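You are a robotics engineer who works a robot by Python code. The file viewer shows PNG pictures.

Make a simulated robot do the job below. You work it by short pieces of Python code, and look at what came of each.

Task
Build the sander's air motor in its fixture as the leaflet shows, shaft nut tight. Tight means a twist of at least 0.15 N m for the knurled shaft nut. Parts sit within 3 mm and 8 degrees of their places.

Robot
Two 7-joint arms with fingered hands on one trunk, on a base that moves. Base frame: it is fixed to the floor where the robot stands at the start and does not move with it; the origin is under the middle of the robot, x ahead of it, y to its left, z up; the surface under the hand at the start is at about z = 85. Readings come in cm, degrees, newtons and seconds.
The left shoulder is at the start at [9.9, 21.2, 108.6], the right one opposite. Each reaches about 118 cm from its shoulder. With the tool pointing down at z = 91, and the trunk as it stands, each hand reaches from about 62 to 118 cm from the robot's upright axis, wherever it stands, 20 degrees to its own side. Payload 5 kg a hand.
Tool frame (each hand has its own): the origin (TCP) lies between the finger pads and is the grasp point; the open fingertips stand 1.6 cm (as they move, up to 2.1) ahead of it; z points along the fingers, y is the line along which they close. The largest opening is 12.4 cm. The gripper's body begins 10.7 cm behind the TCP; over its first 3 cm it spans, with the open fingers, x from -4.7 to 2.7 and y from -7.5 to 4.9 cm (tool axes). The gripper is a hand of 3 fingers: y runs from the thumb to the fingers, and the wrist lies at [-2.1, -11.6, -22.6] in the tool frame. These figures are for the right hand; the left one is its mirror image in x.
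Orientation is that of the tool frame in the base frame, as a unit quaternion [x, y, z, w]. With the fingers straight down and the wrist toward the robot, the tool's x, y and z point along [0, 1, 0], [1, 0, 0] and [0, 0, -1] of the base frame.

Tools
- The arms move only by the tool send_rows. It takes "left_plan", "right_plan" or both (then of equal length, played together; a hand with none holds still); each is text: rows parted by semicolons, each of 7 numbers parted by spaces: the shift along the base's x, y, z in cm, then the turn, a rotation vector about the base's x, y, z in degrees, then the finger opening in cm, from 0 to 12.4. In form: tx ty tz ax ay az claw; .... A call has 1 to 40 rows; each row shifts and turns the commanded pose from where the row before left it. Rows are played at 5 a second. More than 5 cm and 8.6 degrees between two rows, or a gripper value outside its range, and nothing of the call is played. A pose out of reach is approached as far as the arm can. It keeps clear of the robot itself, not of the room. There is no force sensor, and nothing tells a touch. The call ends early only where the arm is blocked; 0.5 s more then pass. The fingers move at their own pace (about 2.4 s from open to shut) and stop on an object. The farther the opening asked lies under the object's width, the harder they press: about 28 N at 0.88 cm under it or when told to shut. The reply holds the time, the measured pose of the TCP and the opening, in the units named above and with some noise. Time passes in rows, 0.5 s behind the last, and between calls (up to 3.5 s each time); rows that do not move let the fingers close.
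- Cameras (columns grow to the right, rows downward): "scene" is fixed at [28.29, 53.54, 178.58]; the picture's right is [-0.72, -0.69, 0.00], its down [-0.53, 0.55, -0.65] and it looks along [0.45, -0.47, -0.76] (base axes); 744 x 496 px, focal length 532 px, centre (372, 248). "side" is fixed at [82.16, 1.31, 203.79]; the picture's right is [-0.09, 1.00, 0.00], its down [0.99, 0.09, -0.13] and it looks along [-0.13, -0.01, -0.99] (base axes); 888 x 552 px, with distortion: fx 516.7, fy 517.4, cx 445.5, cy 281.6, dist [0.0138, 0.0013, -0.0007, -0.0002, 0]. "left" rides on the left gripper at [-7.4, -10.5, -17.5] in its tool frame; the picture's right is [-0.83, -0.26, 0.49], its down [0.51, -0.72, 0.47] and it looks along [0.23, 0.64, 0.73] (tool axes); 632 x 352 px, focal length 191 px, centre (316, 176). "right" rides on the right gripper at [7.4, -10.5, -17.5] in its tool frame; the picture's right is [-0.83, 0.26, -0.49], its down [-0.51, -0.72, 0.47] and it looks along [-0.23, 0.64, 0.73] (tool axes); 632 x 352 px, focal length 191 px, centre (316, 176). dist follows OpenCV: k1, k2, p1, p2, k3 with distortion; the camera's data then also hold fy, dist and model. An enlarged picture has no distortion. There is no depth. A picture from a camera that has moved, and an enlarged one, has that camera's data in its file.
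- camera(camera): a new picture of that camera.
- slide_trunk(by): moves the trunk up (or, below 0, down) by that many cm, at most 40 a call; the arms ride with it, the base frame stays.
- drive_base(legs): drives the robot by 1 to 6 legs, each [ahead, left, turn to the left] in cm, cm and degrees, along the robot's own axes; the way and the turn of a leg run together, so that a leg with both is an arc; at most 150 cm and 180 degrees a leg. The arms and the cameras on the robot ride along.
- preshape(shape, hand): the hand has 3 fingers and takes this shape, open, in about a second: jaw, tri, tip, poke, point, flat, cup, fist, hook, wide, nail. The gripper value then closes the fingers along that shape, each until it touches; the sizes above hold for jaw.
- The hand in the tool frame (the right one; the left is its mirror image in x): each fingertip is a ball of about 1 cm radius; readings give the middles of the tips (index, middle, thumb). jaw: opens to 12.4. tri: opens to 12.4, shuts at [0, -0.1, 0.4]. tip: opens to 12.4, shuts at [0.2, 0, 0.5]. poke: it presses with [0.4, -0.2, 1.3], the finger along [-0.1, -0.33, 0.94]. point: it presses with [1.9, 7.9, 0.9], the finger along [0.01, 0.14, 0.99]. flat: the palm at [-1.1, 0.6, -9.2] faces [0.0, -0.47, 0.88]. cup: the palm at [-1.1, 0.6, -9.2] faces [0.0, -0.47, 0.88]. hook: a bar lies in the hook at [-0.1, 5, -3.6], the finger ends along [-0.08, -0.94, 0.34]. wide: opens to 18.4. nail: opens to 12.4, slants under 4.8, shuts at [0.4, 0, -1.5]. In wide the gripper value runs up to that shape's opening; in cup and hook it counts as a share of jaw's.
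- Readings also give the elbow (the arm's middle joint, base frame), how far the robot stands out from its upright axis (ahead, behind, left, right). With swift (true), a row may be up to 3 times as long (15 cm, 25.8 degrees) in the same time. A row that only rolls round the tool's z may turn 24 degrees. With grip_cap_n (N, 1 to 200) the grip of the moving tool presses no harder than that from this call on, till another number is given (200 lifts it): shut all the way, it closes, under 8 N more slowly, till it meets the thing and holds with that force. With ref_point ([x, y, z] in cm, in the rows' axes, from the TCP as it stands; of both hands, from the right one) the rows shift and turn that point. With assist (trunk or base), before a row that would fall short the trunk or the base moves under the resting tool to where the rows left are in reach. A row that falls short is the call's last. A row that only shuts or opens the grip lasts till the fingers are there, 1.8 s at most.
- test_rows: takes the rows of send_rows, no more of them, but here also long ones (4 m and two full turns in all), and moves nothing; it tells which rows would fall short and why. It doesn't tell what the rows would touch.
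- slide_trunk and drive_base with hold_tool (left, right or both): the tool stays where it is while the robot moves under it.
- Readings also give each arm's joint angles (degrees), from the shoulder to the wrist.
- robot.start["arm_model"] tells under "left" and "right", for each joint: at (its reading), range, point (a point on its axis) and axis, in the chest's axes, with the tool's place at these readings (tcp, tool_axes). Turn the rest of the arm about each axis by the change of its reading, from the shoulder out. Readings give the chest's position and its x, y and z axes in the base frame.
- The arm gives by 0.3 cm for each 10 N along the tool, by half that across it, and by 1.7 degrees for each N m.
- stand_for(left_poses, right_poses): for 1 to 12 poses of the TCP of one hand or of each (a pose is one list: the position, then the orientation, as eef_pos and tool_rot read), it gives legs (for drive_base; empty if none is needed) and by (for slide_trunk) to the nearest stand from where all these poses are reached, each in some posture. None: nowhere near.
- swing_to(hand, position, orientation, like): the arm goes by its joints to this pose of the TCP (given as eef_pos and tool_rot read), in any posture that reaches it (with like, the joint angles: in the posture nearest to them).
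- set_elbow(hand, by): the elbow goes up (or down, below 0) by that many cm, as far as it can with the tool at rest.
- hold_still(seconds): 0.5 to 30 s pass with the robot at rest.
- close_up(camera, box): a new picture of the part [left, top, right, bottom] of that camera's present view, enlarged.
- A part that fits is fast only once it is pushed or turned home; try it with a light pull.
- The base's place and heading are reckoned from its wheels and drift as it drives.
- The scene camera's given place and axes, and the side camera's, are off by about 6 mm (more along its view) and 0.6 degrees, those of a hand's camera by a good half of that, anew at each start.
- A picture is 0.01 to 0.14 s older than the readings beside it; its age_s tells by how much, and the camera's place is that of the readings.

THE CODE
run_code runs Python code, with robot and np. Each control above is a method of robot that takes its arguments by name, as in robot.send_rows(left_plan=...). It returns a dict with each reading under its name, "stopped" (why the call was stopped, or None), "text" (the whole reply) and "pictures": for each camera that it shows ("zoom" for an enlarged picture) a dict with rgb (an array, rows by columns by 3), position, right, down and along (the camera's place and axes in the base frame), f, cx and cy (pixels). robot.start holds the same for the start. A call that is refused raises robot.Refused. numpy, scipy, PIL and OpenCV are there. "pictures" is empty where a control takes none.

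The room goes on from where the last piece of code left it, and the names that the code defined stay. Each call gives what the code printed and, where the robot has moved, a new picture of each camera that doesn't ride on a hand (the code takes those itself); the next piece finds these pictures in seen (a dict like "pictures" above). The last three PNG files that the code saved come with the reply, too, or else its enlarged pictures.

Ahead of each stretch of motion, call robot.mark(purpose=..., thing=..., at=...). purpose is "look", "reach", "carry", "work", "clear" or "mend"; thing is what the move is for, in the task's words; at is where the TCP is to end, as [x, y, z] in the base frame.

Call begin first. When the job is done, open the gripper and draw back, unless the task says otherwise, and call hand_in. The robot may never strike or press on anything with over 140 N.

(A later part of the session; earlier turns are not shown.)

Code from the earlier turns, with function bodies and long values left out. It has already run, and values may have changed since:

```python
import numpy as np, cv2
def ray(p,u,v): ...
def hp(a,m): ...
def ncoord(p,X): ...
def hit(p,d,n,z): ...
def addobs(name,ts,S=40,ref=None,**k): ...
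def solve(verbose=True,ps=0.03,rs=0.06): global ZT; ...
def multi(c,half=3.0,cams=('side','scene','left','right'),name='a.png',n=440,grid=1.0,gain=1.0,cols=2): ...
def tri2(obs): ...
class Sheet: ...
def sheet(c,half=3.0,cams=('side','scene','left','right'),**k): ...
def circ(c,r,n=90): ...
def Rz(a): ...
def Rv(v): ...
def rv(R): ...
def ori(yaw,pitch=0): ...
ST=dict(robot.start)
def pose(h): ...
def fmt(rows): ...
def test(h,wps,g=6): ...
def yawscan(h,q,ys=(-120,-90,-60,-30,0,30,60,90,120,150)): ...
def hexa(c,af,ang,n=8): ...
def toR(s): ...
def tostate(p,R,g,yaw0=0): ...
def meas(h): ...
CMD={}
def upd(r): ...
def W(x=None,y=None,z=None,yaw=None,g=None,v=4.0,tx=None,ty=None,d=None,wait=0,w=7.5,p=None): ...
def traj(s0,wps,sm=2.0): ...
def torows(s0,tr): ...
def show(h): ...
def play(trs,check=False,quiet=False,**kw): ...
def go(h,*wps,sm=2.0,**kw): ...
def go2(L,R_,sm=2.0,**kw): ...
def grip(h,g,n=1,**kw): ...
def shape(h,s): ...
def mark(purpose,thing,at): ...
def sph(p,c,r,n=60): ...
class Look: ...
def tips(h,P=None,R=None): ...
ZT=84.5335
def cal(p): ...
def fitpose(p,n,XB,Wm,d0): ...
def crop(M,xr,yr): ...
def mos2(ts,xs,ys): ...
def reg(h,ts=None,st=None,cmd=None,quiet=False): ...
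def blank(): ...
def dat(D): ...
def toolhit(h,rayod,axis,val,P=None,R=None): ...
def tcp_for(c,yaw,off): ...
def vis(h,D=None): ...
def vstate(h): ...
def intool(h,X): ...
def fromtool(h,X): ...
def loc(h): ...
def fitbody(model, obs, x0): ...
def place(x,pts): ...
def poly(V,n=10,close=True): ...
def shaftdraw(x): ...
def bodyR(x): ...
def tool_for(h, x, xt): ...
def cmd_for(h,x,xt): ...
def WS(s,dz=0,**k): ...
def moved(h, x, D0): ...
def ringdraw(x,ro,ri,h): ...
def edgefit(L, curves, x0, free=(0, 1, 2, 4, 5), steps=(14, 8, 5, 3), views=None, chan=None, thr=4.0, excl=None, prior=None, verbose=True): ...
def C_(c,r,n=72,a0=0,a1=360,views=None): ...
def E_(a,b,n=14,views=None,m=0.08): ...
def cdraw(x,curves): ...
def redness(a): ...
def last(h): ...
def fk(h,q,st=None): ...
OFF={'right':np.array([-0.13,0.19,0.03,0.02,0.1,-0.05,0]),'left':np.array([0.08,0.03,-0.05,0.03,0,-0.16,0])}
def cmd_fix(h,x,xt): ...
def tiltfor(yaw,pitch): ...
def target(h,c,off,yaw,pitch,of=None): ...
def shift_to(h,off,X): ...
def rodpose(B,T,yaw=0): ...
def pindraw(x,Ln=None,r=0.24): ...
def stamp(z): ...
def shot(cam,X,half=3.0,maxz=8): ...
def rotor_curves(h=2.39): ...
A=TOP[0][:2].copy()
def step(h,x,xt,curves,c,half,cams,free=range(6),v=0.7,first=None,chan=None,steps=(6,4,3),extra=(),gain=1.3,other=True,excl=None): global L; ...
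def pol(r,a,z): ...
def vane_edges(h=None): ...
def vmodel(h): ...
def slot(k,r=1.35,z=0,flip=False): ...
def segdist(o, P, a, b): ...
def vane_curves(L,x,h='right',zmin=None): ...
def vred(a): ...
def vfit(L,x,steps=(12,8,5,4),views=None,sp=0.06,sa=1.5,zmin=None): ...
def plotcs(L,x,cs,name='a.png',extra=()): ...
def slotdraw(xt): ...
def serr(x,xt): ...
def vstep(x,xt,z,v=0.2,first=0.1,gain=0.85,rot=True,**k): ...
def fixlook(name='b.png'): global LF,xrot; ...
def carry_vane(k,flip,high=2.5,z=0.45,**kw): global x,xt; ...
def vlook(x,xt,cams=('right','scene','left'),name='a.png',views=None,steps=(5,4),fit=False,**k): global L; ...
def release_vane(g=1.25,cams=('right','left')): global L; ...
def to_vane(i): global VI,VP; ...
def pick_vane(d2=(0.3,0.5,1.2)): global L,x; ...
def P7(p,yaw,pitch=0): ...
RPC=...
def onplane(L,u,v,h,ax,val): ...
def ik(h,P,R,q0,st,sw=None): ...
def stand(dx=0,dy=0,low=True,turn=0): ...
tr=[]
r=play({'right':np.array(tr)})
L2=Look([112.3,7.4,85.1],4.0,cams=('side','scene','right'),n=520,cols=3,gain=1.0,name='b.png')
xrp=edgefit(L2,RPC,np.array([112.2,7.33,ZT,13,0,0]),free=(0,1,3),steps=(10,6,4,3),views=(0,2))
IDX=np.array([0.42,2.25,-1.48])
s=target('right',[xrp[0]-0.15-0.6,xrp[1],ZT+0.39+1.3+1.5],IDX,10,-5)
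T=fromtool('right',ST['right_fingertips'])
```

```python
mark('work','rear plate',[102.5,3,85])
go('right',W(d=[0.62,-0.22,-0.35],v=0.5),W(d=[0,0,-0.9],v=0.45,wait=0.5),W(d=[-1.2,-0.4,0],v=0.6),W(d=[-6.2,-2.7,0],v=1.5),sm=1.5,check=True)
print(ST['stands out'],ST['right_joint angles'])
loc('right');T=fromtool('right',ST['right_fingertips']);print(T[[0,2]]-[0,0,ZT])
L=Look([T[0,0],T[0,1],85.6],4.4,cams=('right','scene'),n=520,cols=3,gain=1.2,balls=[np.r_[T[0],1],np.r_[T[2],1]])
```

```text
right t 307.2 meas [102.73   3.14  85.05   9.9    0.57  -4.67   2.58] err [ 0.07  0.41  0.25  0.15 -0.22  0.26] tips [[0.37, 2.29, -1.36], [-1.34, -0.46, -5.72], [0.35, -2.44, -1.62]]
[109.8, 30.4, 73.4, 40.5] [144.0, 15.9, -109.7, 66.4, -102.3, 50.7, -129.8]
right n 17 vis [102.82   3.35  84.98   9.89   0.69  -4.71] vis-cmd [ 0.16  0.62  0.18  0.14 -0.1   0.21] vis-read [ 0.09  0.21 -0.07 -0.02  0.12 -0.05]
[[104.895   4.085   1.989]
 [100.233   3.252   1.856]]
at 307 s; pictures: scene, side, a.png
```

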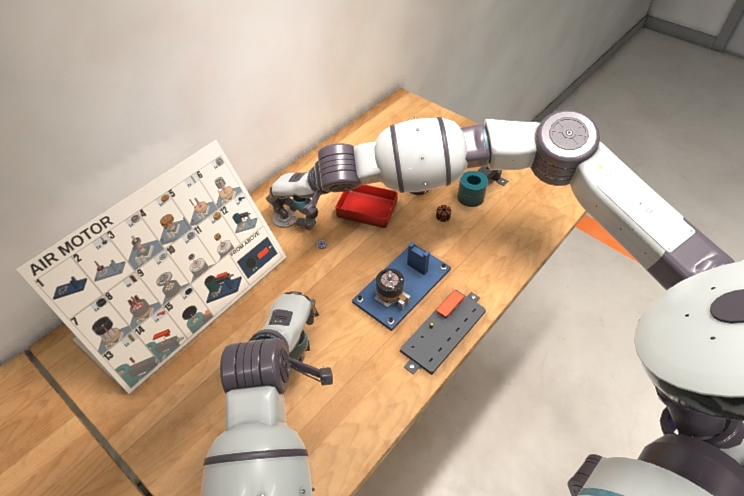

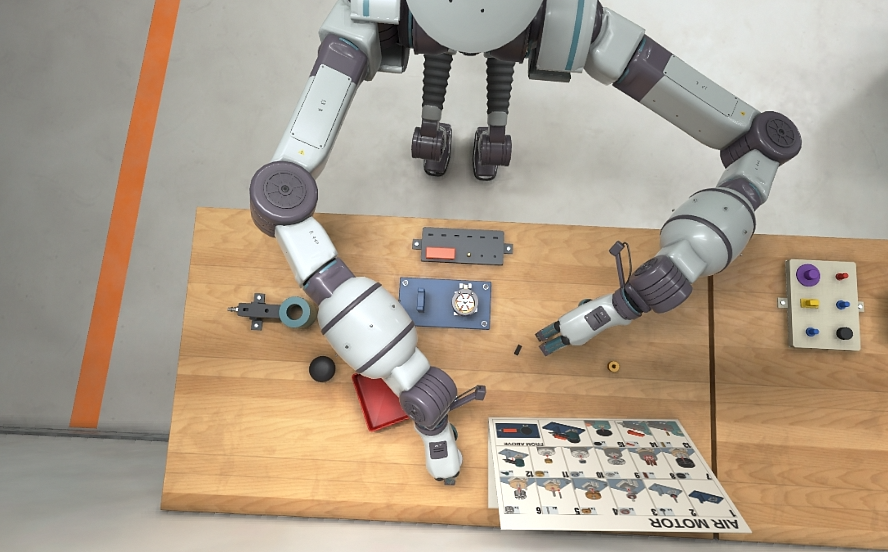

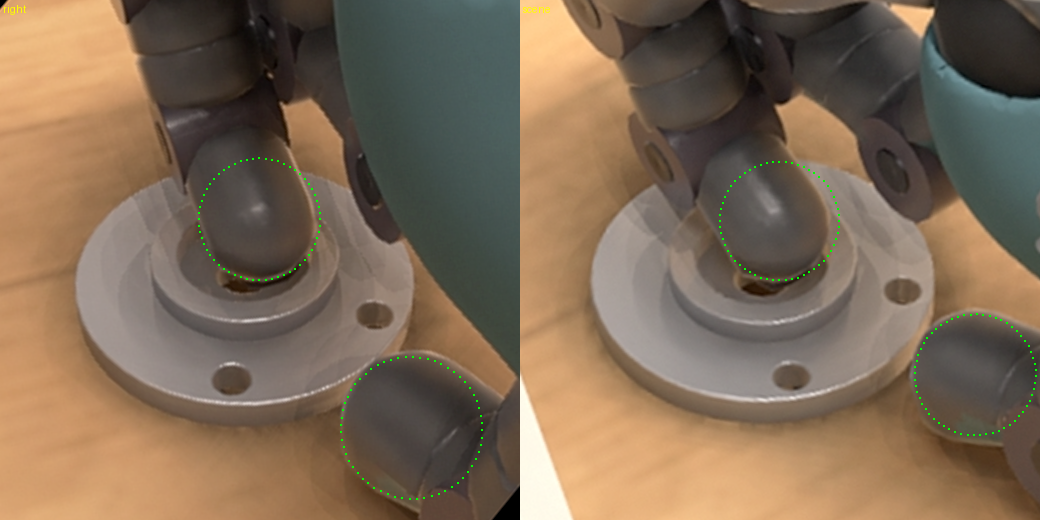

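```python
c0=L.onz(245,255,ZT+1.087);print(c0)
xrp=edgefit(L,RPC,np.array([c0[0],c0[1],ZT,12,0,0]),free=(0,1,3),steps=(10,6,4,3));L.plot('b.png',draw=cdraw(xrp,RPC))
of=vstate('right')-CMD['right'];of[6]=0;of[2]=0.08
NP=np.array([0.36,-0.15,-0.25])
s=target('right',[xrp[0],xrp[1],ZT+1.087+0.3],NP,10,-1.8,of);print(s)
mark('reach','rear plate',s-[0,0,0.9,0,0,0,0])
go('right',W(d=[0.25,0.1,1.3],v=0.8),WS(s,0.25,g=4.2,v=1.0),WS(s,v=0.4,wait=1),sm=1.5,check=True)
loc('right');T=fromtool('right',ST['right_fingertips']);print(T[[0,2]]-xrp[:3],T[[0,2]].mean(0)-xrp[:3],ST['stands out'])
L=Look([xrp[0],xrp[1],85.6],4.0,cams=('right','scene'),n=520,cols=3,gain=1.2,name=None)
xrp=edgefit(L,RPC,xrp,free=(0,1,3),steps=(4,3));L.plot(draw=cdraw(xrp,RPC),balls=[np.r_[T[0],1],np.r_[T[2],1]])
```

```text
[105.051   4.295  85.621]
fit [105.108   4.3    84.534  13.688   0.      0.   ] inliers {0: '106/109', 1: '85/88'}
[105.162   3.356  85.595   9.862   0.409  -1.982   2.6  ]
right t 308.9 meas [105.1    3.55  85.62   9.98   0.23  -1.69   4.2 ] err [-0.06  0.19  0.02  0.12 -0.18  0.29] tips [[0.3, 3.04, -1.55], [-1.34, -0.46, -5.72], [0.36, -3.24, -1.71]]
right n 18 vis [105.31   3.88  85.62   9.95   0.39  -1.61] vis-cmd [ 0.15  0.52  0.03  0.09 -0.02  0.37] vis-read [ 0.21  0.33  0.   -0.03  0.16  0.07]
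[[ 3.104  0.385  2.725]
 [-3.094 -0.641  2.703]] [ 0.005 -0.128  2.714] [113.0, 30.4, 73.4, 36.8]
fit [105.089   4.3    84.534  13.6     0.      0.   ] inliers {0: '41/54', 1: '26/31'}
at 309 s; pictures: scene, side, b.png, a.png
```

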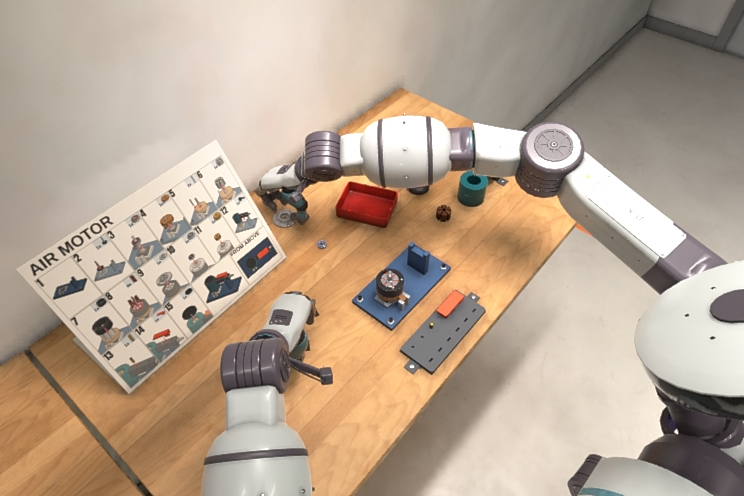

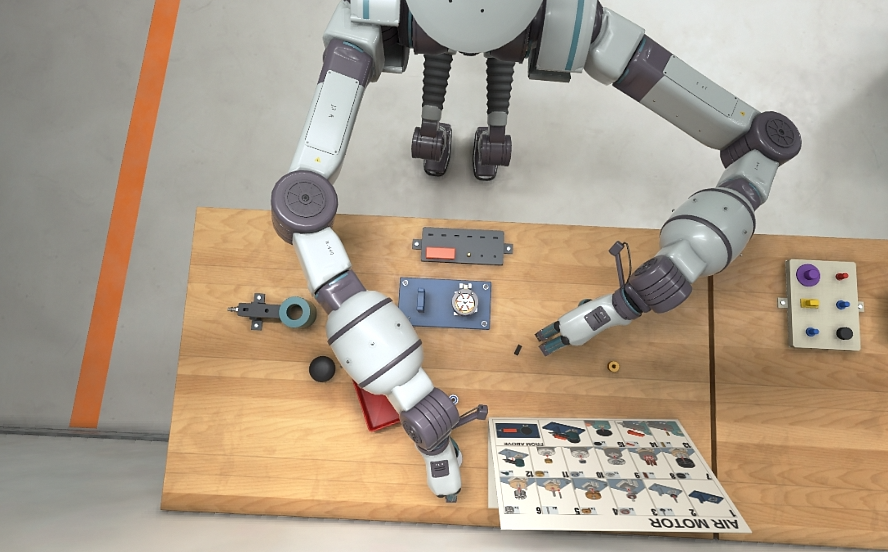

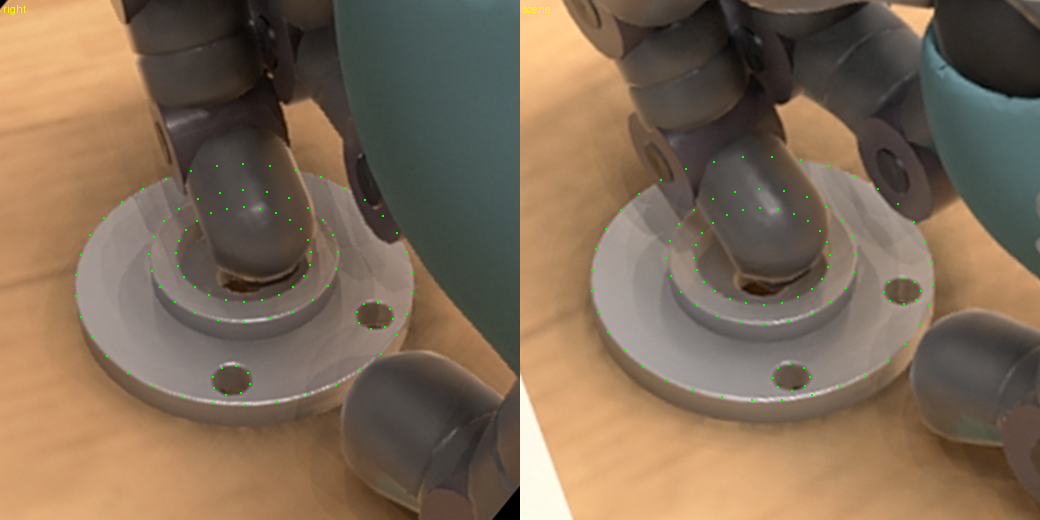

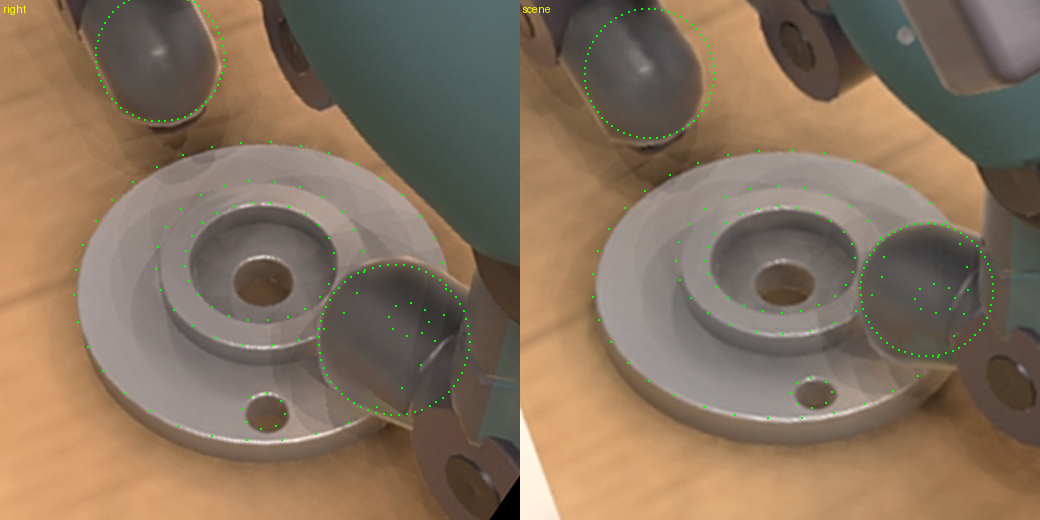

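```python
xrp=edgefit(L,RPC,xrp,free=(0,1,3),steps=(9,6,4,3))
d=xrp[:3]-T[[0,2]].mean(0);d[1]-=0.03;print(d)
go('right',W(d=[d[0],d[1],-0.4],g=3.6,v=0.4),W(d=[0,0,-0.6],v=0.35),sm=1)
loc('right');T=fromtool('right',ST['right_fingertips']);print(T[[0,2]]-xrp[:3])
grip('right',0,n=4,grip_cap_n=8)
loc('right');T=fromtool('right',ST['right_fingertips']);print(T[[0,2]]-xrp[:3])
L=Look([xrp[0],xrp[1],85.6],4.0,cams=('right','scene'),n=520,cols=3,gain=1.2,name='b.png',draw=cdraw(xrp,RPC))
mark('carry','rear plate',[A[0],A[1],92])
go('right',W(d=[0,0,1.7],v=0.6),sm=1)
loc('right');T=fromtool('right',ST['right_fingertips']);print(T[[0,2]]-xrp[:3])
xg=xrp.copy();xg[2]+=1.5
L=Look([xrp[0],xrp[1],86.6],4.0,cams=('right','scene'),n=520,cols=3,gain=1.2,name='a.png',draw=cdraw(xg,RPC))
```

```text
fit [105.022   4.279  84.534  13.669   0.      0.   ] inliers {0: '111/114', 1: '92/94'}
[-0.091  0.077 -2.714]
right t 310.2 meas [105.01   3.61  85.01   9.82   0.31  -1.76   3.19] err [-0.06  0.18  0.41 -0.04 -0.09  0.22] tips [[0.45, 2.37, -1.47], [-1.35, -0.43, -6.36], [0.27, -2.68, -1.72]]
right n 14 vis [105.21   3.88  84.94   9.9    0.46  -1.75] vis-cmd [0.14 0.45 0.34 0.04 0.05 0.23] vis-read [ 0.2   0.27 -0.07  0.09  0.15  0.01]
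[[ 2.395  0.441  1.95 ]
 [-2.554 -0.606  2.041]]
right t 311.1 meas [105.03   3.57  84.87   9.98   0.4   -1.84   2.76] err [-0.04  0.14  0.27  0.12 -0.    0.15] tips [[0.42, 2.26, -1.45], [-1.25, -0.42, -6.51], [0.26, -2.41, -1.72]]
right n 14 vis [105.24   3.95  84.91   9.91   0.48  -1.84] vis-cmd [0.17 0.52 0.32 0.05 0.07 0.14] vis-read [ 0.21  0.38  0.04 -0.06  0.08 -0.  ]
[[ 2.326  0.461  1.906]
 [-2.253 -0.502  2.021]]
right t 312.3 meas [105.17   3.59  86.46  10.07   0.3   -1.6    2.38] err [ 0.1   0.16  0.16  0.2  -0.11  0.38] tips [[0.55, 2.09, -1.42], [-1.27, -0.4, -6.65], [0.3, -2.16, -1.79]]
right n 20 vis [105.21   3.92  86.31   9.95   0.41  -1.75] vis-cmd [0.14 0.48 0.01 0.09 0.   0.23] vis-read [ 0.04  0.33 -0.15 -0.11  0.11 -0.15]
[[ 2.111  0.53   3.261]
 [-2.041 -0.453  3.497]]
at 312 s; pictures: scene, side, b.png, a.png
```

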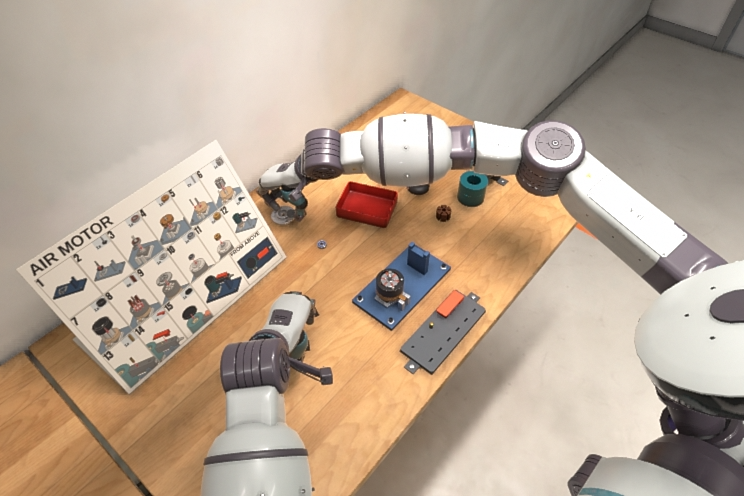

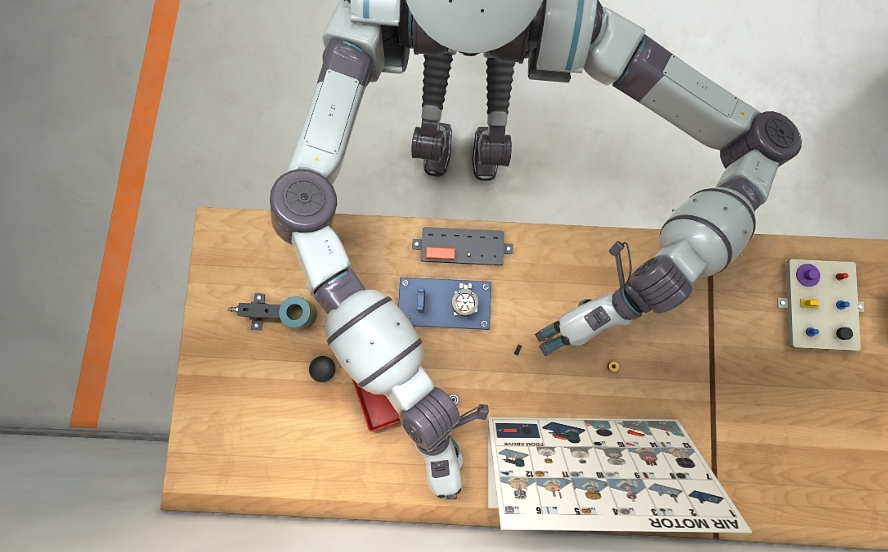

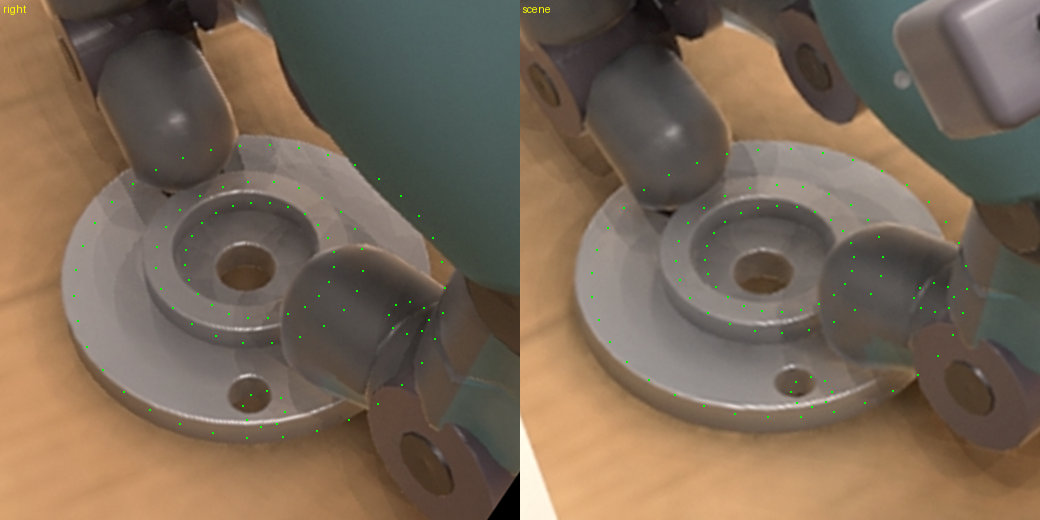

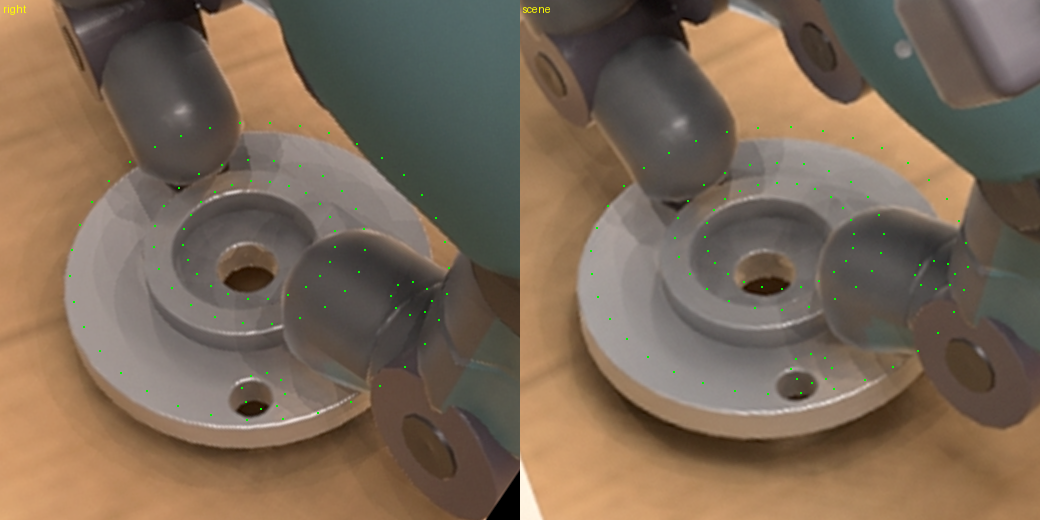

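```python
def rp_excl(L,h='right'):
    T=fromtool(h,ST[h+'_fingertips']);caps=[(T[0],T[0]+fromtool(h,[0,2.5,-2.5])-fromtool(h,[0,0,0]),1.15),(T[2],T[2]+fromtool(h,[0,-2.8,-2.0])-fromtool(h,[0,0,0]),1.25),(fromtool(h,[0,-5,-4]),fromtool(h,[-0.3,-4.5,-9]),2.0)]
    def f(k,u,v):
        o,d=ray(L.V[k],u,v);P=(o+d*np.linalg.norm(L.c-o)*1.2)[None]
        return any(segdist(o,P,a,b)[0]<r for a,b,r in caps)
    return f
RPC2=RPC+[C_([0,0,0],2.9,40,80,230)]
xg=np.array([105.2,4.45,ZT+1.05,13.7,0,0])
xg=edgefit(L,RPC,xg,free=range(6),steps=(12,8,5,3),excl=rp_excl(L));L.plot('a.png',draw=cdraw(xg,RPC))
T=fromtool('right',ST['right_fingertips']);print((T[[0,2]]-xg[:3])@bodyR(xg))
L3=Look(T[0]-[0.4,0,0.9],1.3,cams=('right','scene'),n=500,cols=2,gain=1.7,name='b.png')
```

```text
fit [105.313   4.324  85.501  13.758  -4.009   0.03 ] inliers {0: '65/66', 1: '66/71'}
[[ 1.844 -0.118  2.322]
 [-2.426 -0.099  2.487]]
at 312 s; pictures: a.png, b.png
```

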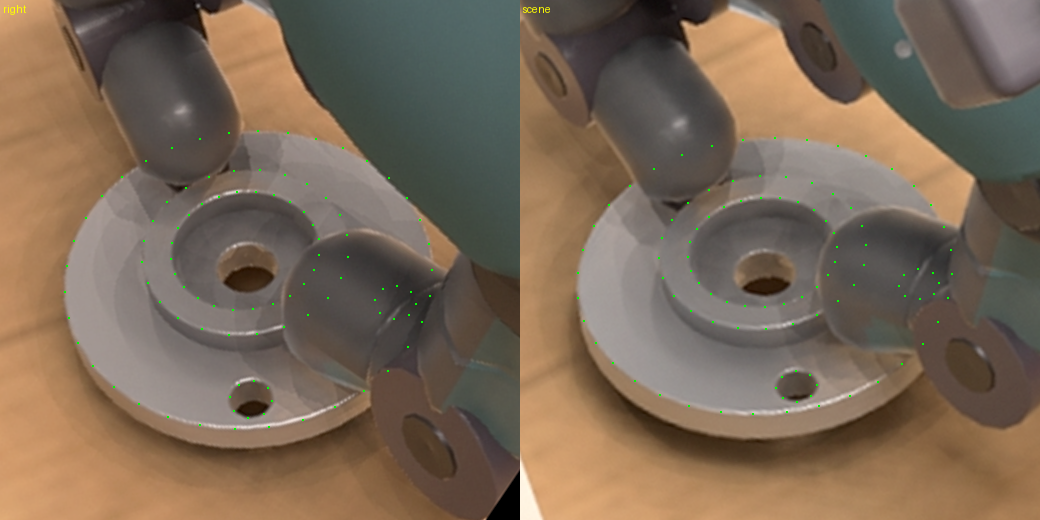

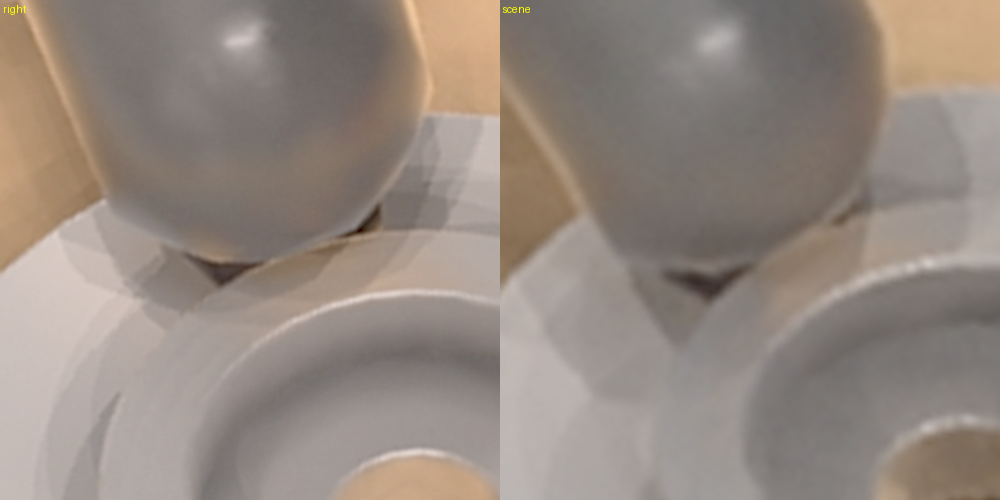

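```python
o=L.V[0]['position'];dv=xg[:3]-o;dv/=np.linalg.norm(dv)
k=-0.26/(bodyR(xg).T@dv)[0];x=xg.copy();x[:3]+=k*dv;print(x,(T[[0,2]]-x[:3])@bodyR(x))
xt=np.array([70.72,4.37,91.47,2.9,0,0])
OFF['right']=np.array([-0.25,0.5,0.1,0.2,0.05,0.1,0])
xb=x.copy();D0=last('right');t=xt.copy();t[2]=95.0;s=cmd_fix('right',x,t);print(s)
c=CMD['right']
go('right',W(d=[-1.5,0,2.4],v=0.9),W(92,s[1],s[2]+0.2,yaw=5,tx=2,v=2.2),WS(s+[3,0,0,0,0,0,0],0.6,v=2.4),WS(s,v=1.0),sm=3,check=True)
print(ST['right_elbow'],ST['right_joint angles'])
loc('right');loc('left');x=moved('right',xb,D0);print('pred',x)
L=Look(x[:3]+[0,0,-0.3],4.0,cams=('right','scene','left'),n=520,cols=3,gain=1.2,name='a.png',draw=cdraw(x,RPC))
```

```text
[105.024   4.442  85.914  13.758  -4.009   0.03 ] [[ 2.104 -0.273  1.902]
 [-2.166 -0.254  2.067]]
[71.053  3.293 95.257 -1.165  3.954 -2.683  0.   ]
right t 317.1 meas [71.05  3.67 95.31 -1.22  3.87 -2.31  2.27] err [-0.    0.38  0.05 -0.05 -0.09  0.37] tips [[0.55, 2.09, -1.42], [-1.28, -0.25, -6.62], [0.35, -2.32, -1.58]]
[50.74, -43.43, 116.56] [151.3, 32.3, -93.0, 117.7, -109.2, 83.7, -90.2]
right n 134 vis [70.96  3.72 95.35 -1.09  4.   -2.46] vis-cmd [-0.1   0.43  0.09  0.07  0.04  0.23] vis-read [-0.09  0.05  0.04  0.13  0.13 -0.15]
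left n 115 vis [ 74.58  25.18  89.87 -49.72 -10.8   -9.14] vis-cmd [-0.42  0.18 -0.63  0.28 -0.07 -0.14] vis-read [-0.16  0.2  -0.17  0.09  0.1  -0.14]
pred [70.874  4.301 94.991  2.779 -0.001  0.135]
at 317 s; pictures: scene, side, a.png
```

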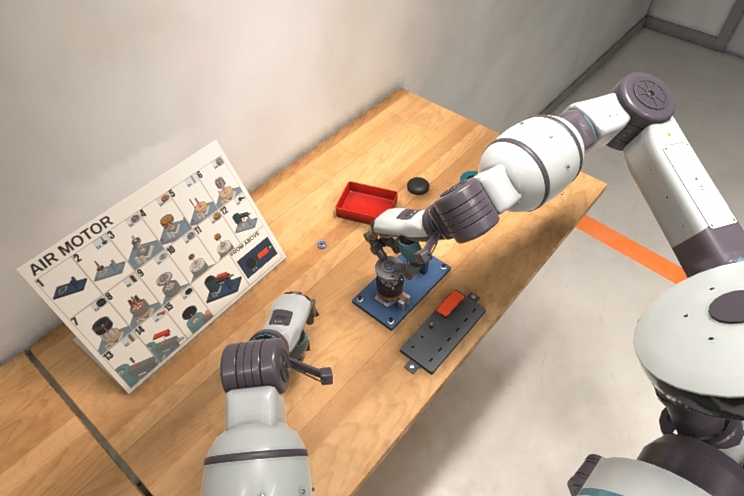

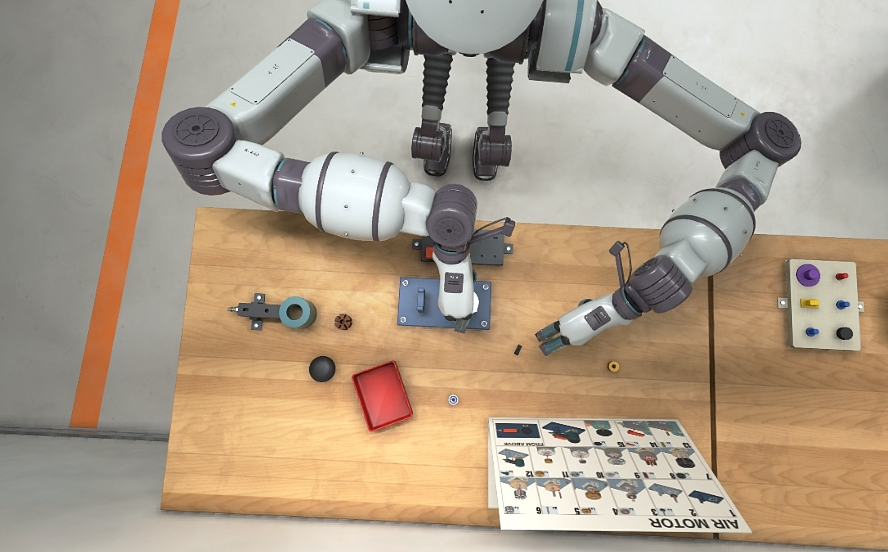

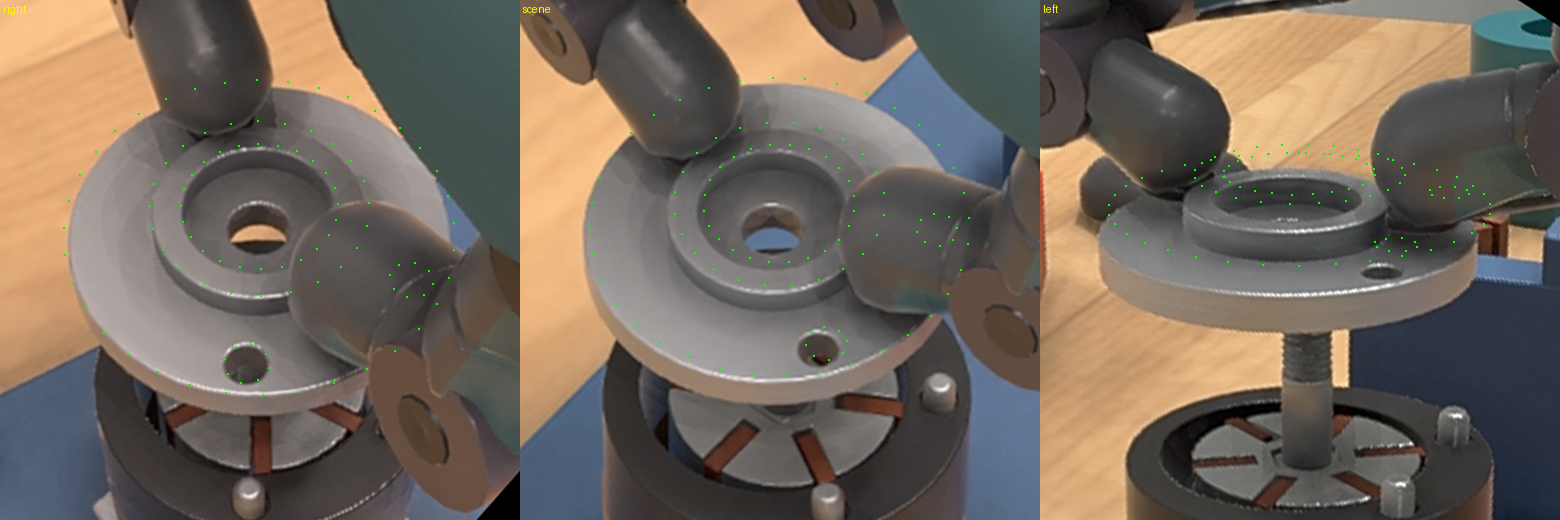

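```python
RPC3=[C_([0,0,0.587],2.9,views=(0,1)),C_([0,0,0.587],2.9,40,20,160,views=(2,)),C_([0,0,0],2.9,40,20,160,views=(2,)),C_([0,0,1.087],1.6,48),C_([0,0,1.087],1.15,48),C_(pol(2.41,180-35,0.587),0.31,16),C_(pol(2.41,180+35,0.587),0.31,16,views=(0,1))]
x0=x.copy();x0[:3]+=[0.25,-0.15,-0.45]
x=edgefit(L,RPC3,x0,free=range(6),steps=(10,7,5,3),excl=rp_excl(L));L.plot('a.png',draw=cdraw(x,RPC3))
T=fromtool('right',ST['right_fingertips']);print((T[[0,2]]-x[:3])@bodyR(x),intool('right',x[:3]))
L3=Look(x[:3]+[0,0,1.2],2.6,cams=('left',),n=900,cols=1,gain=1.6,name='b.png')
```

```text
fit [71.115  4.193 94.533  2.473 -0.412 -0.061] inliers {0: '83/84', 1: '85/86', 2: '86/101'}
[[ 1.876 -0.161  2.353]
 [-2.541 -0.09   2.319]] [0.413 0.115 0.852]
at 317 s; pictures: a.png, b.png
```

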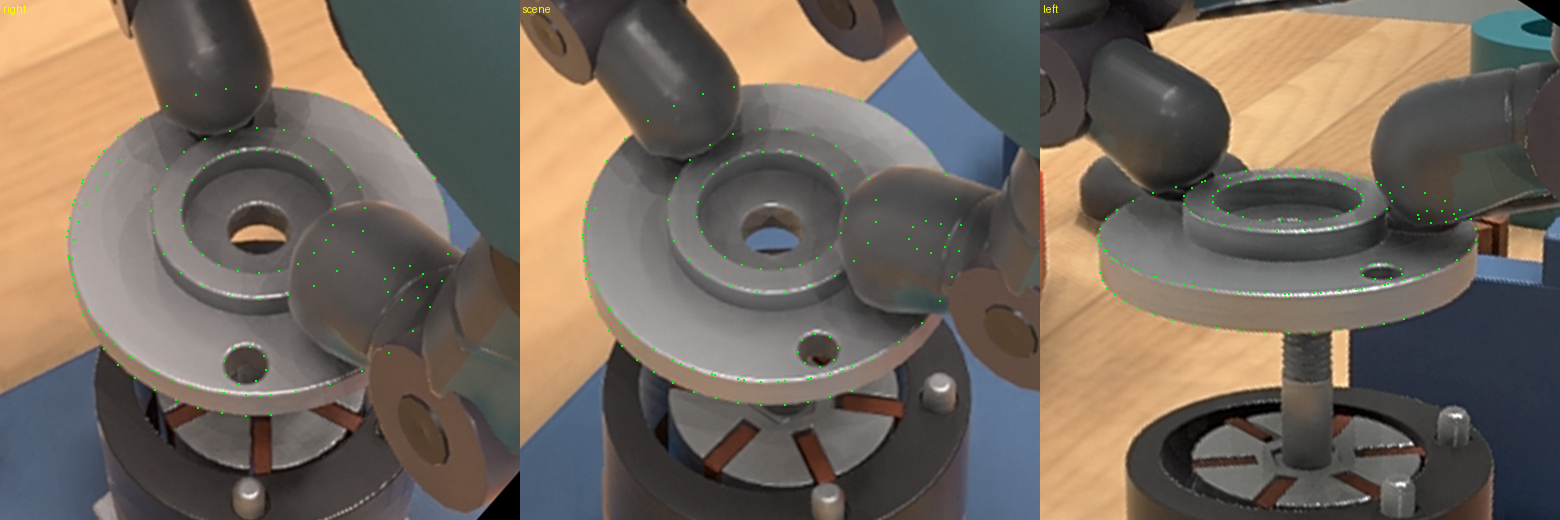

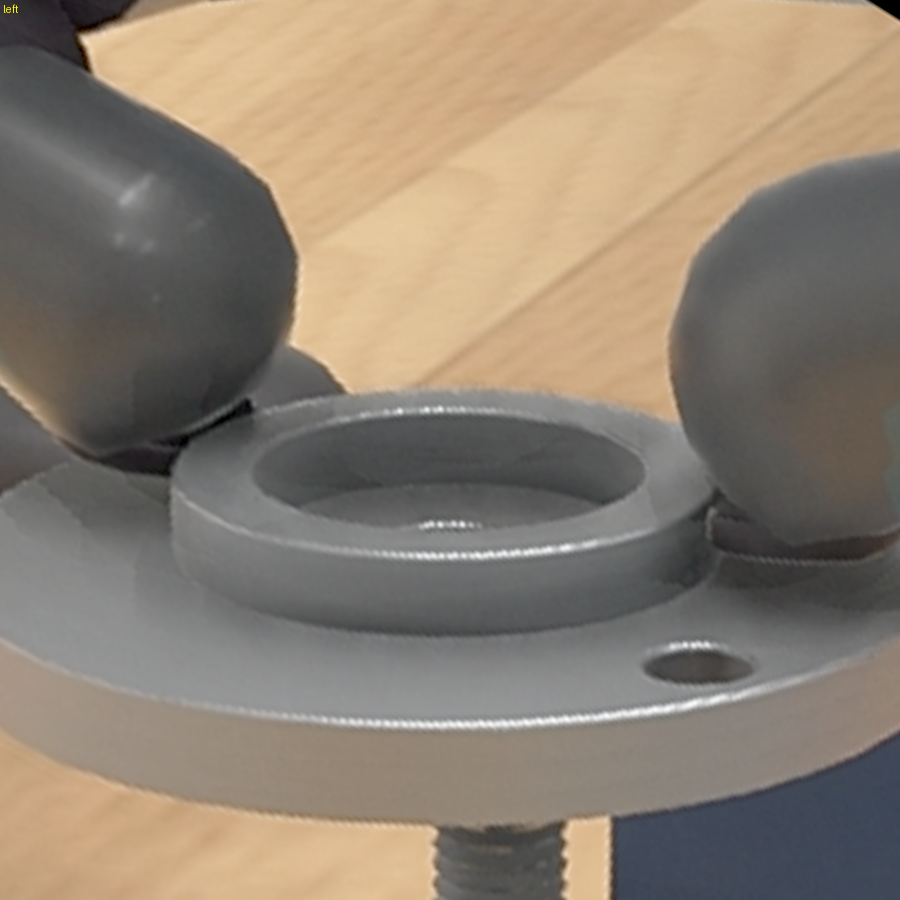

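```python
def rpstep(x,z,v=0.4,first=0.15,gain=0.9,rot=True,half=4.0):
    global L
    xb=x.copy();D0=last('right');t=xt.copy();t[2]=z;t[:2]=x[:2]+gain*(t[:2]-x[:2])
    if not rot: t[3:]=x[3:]
    s=cmd_for('right',x,t);dz=CMD['right'][2]-s[2]
    if not rot: s[3:6]=CMD['right'][3:6]
    go('right',WS(s,dz-min(first,abs(dz)/2),v=0.25,w=2),WS(s,v=v),quiet=True)
    loc('right');reg('left',quiet=True);x=moved('right',xb,D0);print('pred',x.round(3))
    L=Look(x[:3]+[0,0,0.1],half,cams=('right','scene','left'),n=520,cols=3,gain=1.3,name=None)
    x=edgefit(L,RPC3,x,free=range(6),steps=(6,4,3),excl=rp_excl(L));L.plot('a.png',draw=cdraw(x,RPC3));print('err',(x-xt).round(3));return x
x=rpstep(x,94.2)
```

```text
right n 134 vis [70.63  3.9  94.91 -0.58  4.32 -2.02] vis-cmd [-0.07  0.45 -0.01  0.17 -0.06  0.57] vis-read [-0.02  0.17 -0.01  0.15  0.2  -0.13]
pred [70.777  4.374 94.097  3.004 -0.107  0.337]
fit [70.779  4.373 94.089  3.012 -0.026  0.309] inliers {0: '72/74', 1: '78/81', 2: '88/101'}
err [ 0.059  0.003  2.619  0.112 -0.026  0.309]
at 318 s; pictures: scene, side, a.png
```

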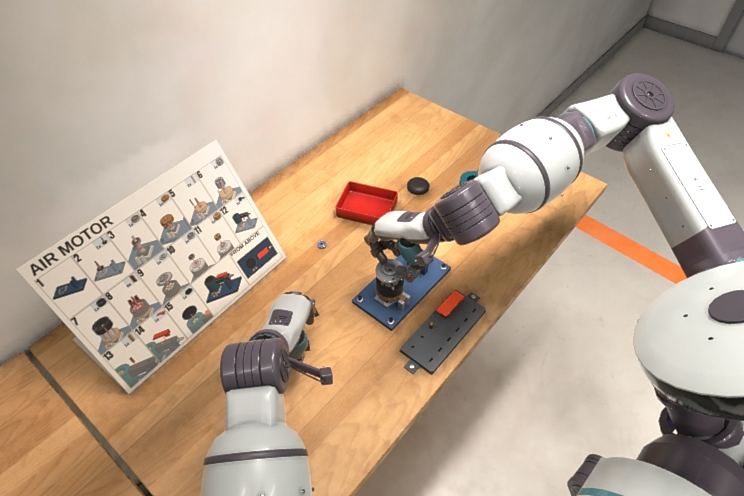

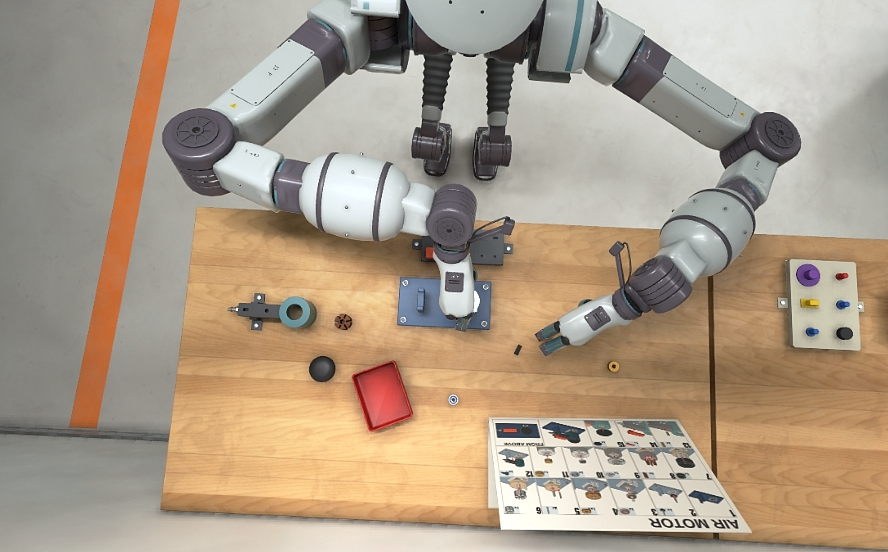

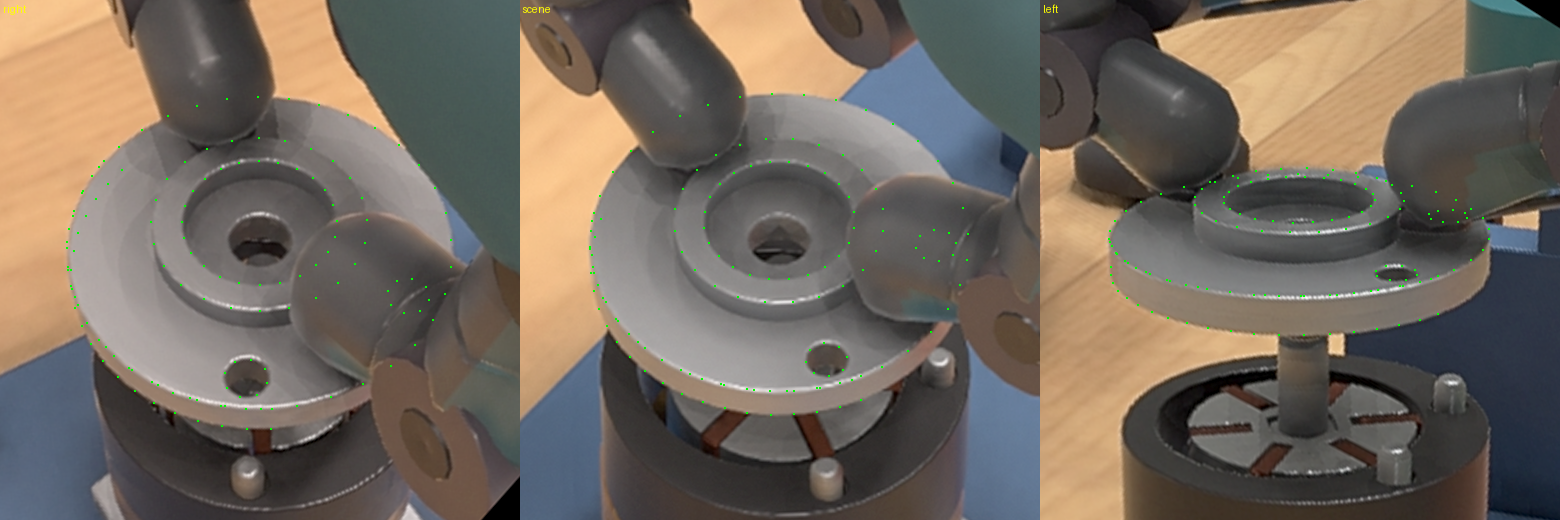

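```python
x=rpstep(x,92.2,v=0.4,first=0.08,rot=False)
```

```text
right n 134 vis [70.53  3.92 93.11 -0.58  4.33 -2.04] vis-cmd [-0.12  0.48  0.08  0.17 -0.05  0.55] vis-read [-0.04  0.14  0.06 -0.01  0.04  0.  ]
pred [70.678  4.396 92.287  3.017 -0.021  0.284]
fit [70.675  4.394 92.294  3.129 -0.324  0.396] inliers {0: '67/67', 1: '84/85', 2: '74/89'}
err [-0.045  0.024  0.824  0.229 -0.324  0.396]
at 320 s; pictures: scene, side, a.png
```

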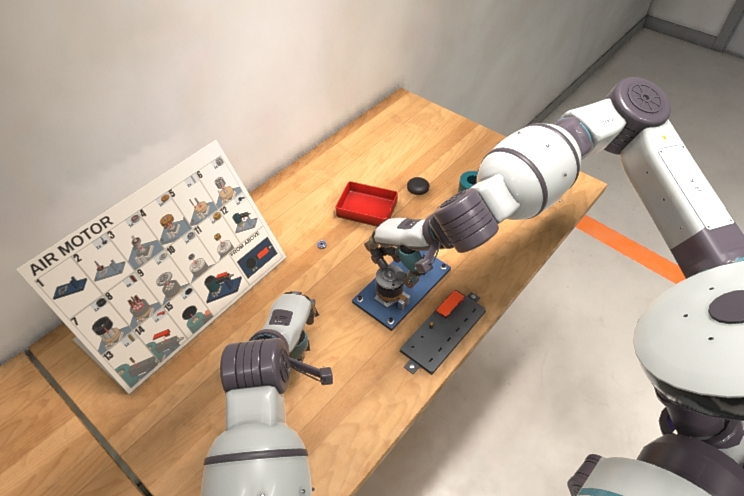

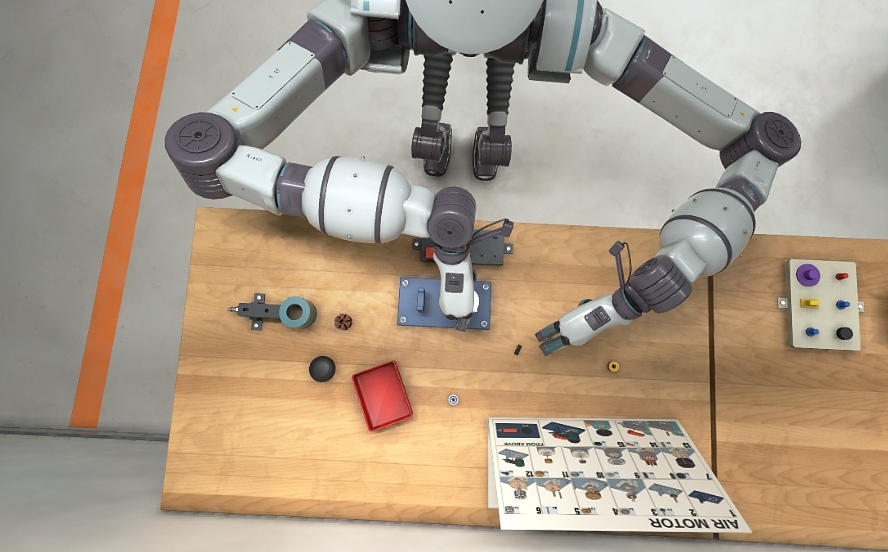

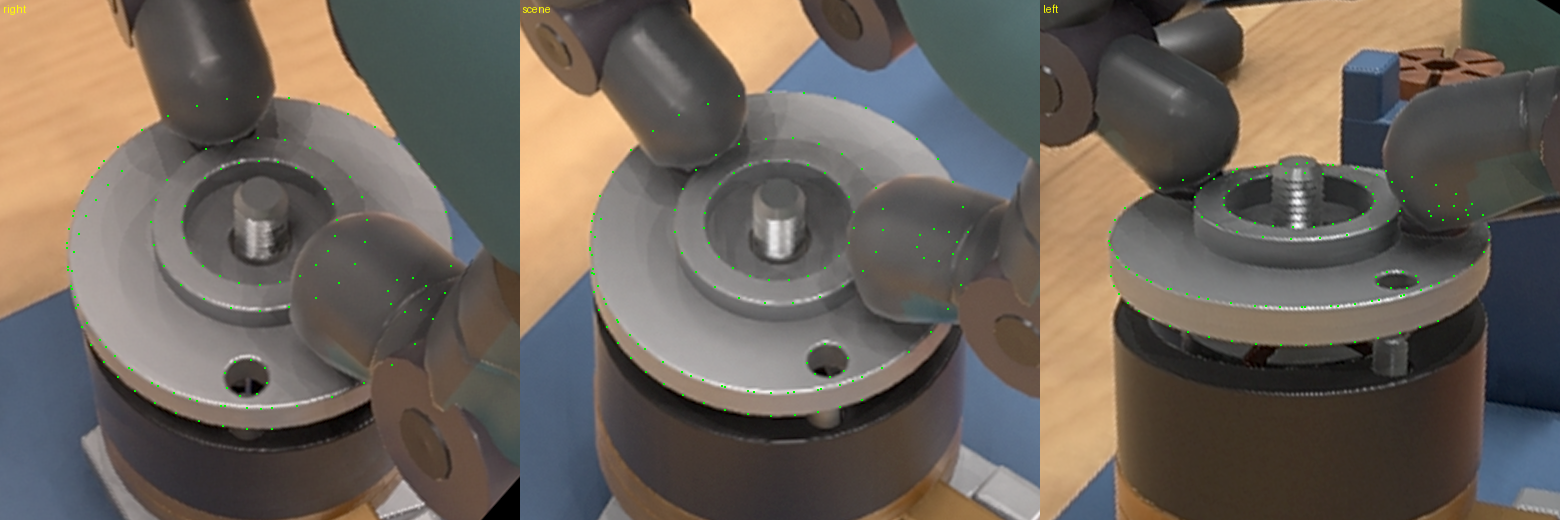

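```python
xt[0]=70.73
x=rpstep(x,91.40,v=0.25,first=0.1,rot=False)
```

```text
right n 134 vis [70.69  3.94 92.21 -0.54  4.39 -2.03] vis-cmd [-0.01  0.52  0.07  0.2   0.01  0.56] vis-read [-0.06  0.15 -0.04  0.02  0.02 -0.06]
pred [70.84   4.413 91.392  3.163 -0.265  0.412]
fit [70.801  4.407 91.451  3.531 -0.106  0.151] inliers {0: '81/83', 1: '89/91', 2: '73/87'}
err [ 0.071  0.037 -0.019  0.631 -0.106  0.151]
at 322 s; pictures: scene, side, a.png
```

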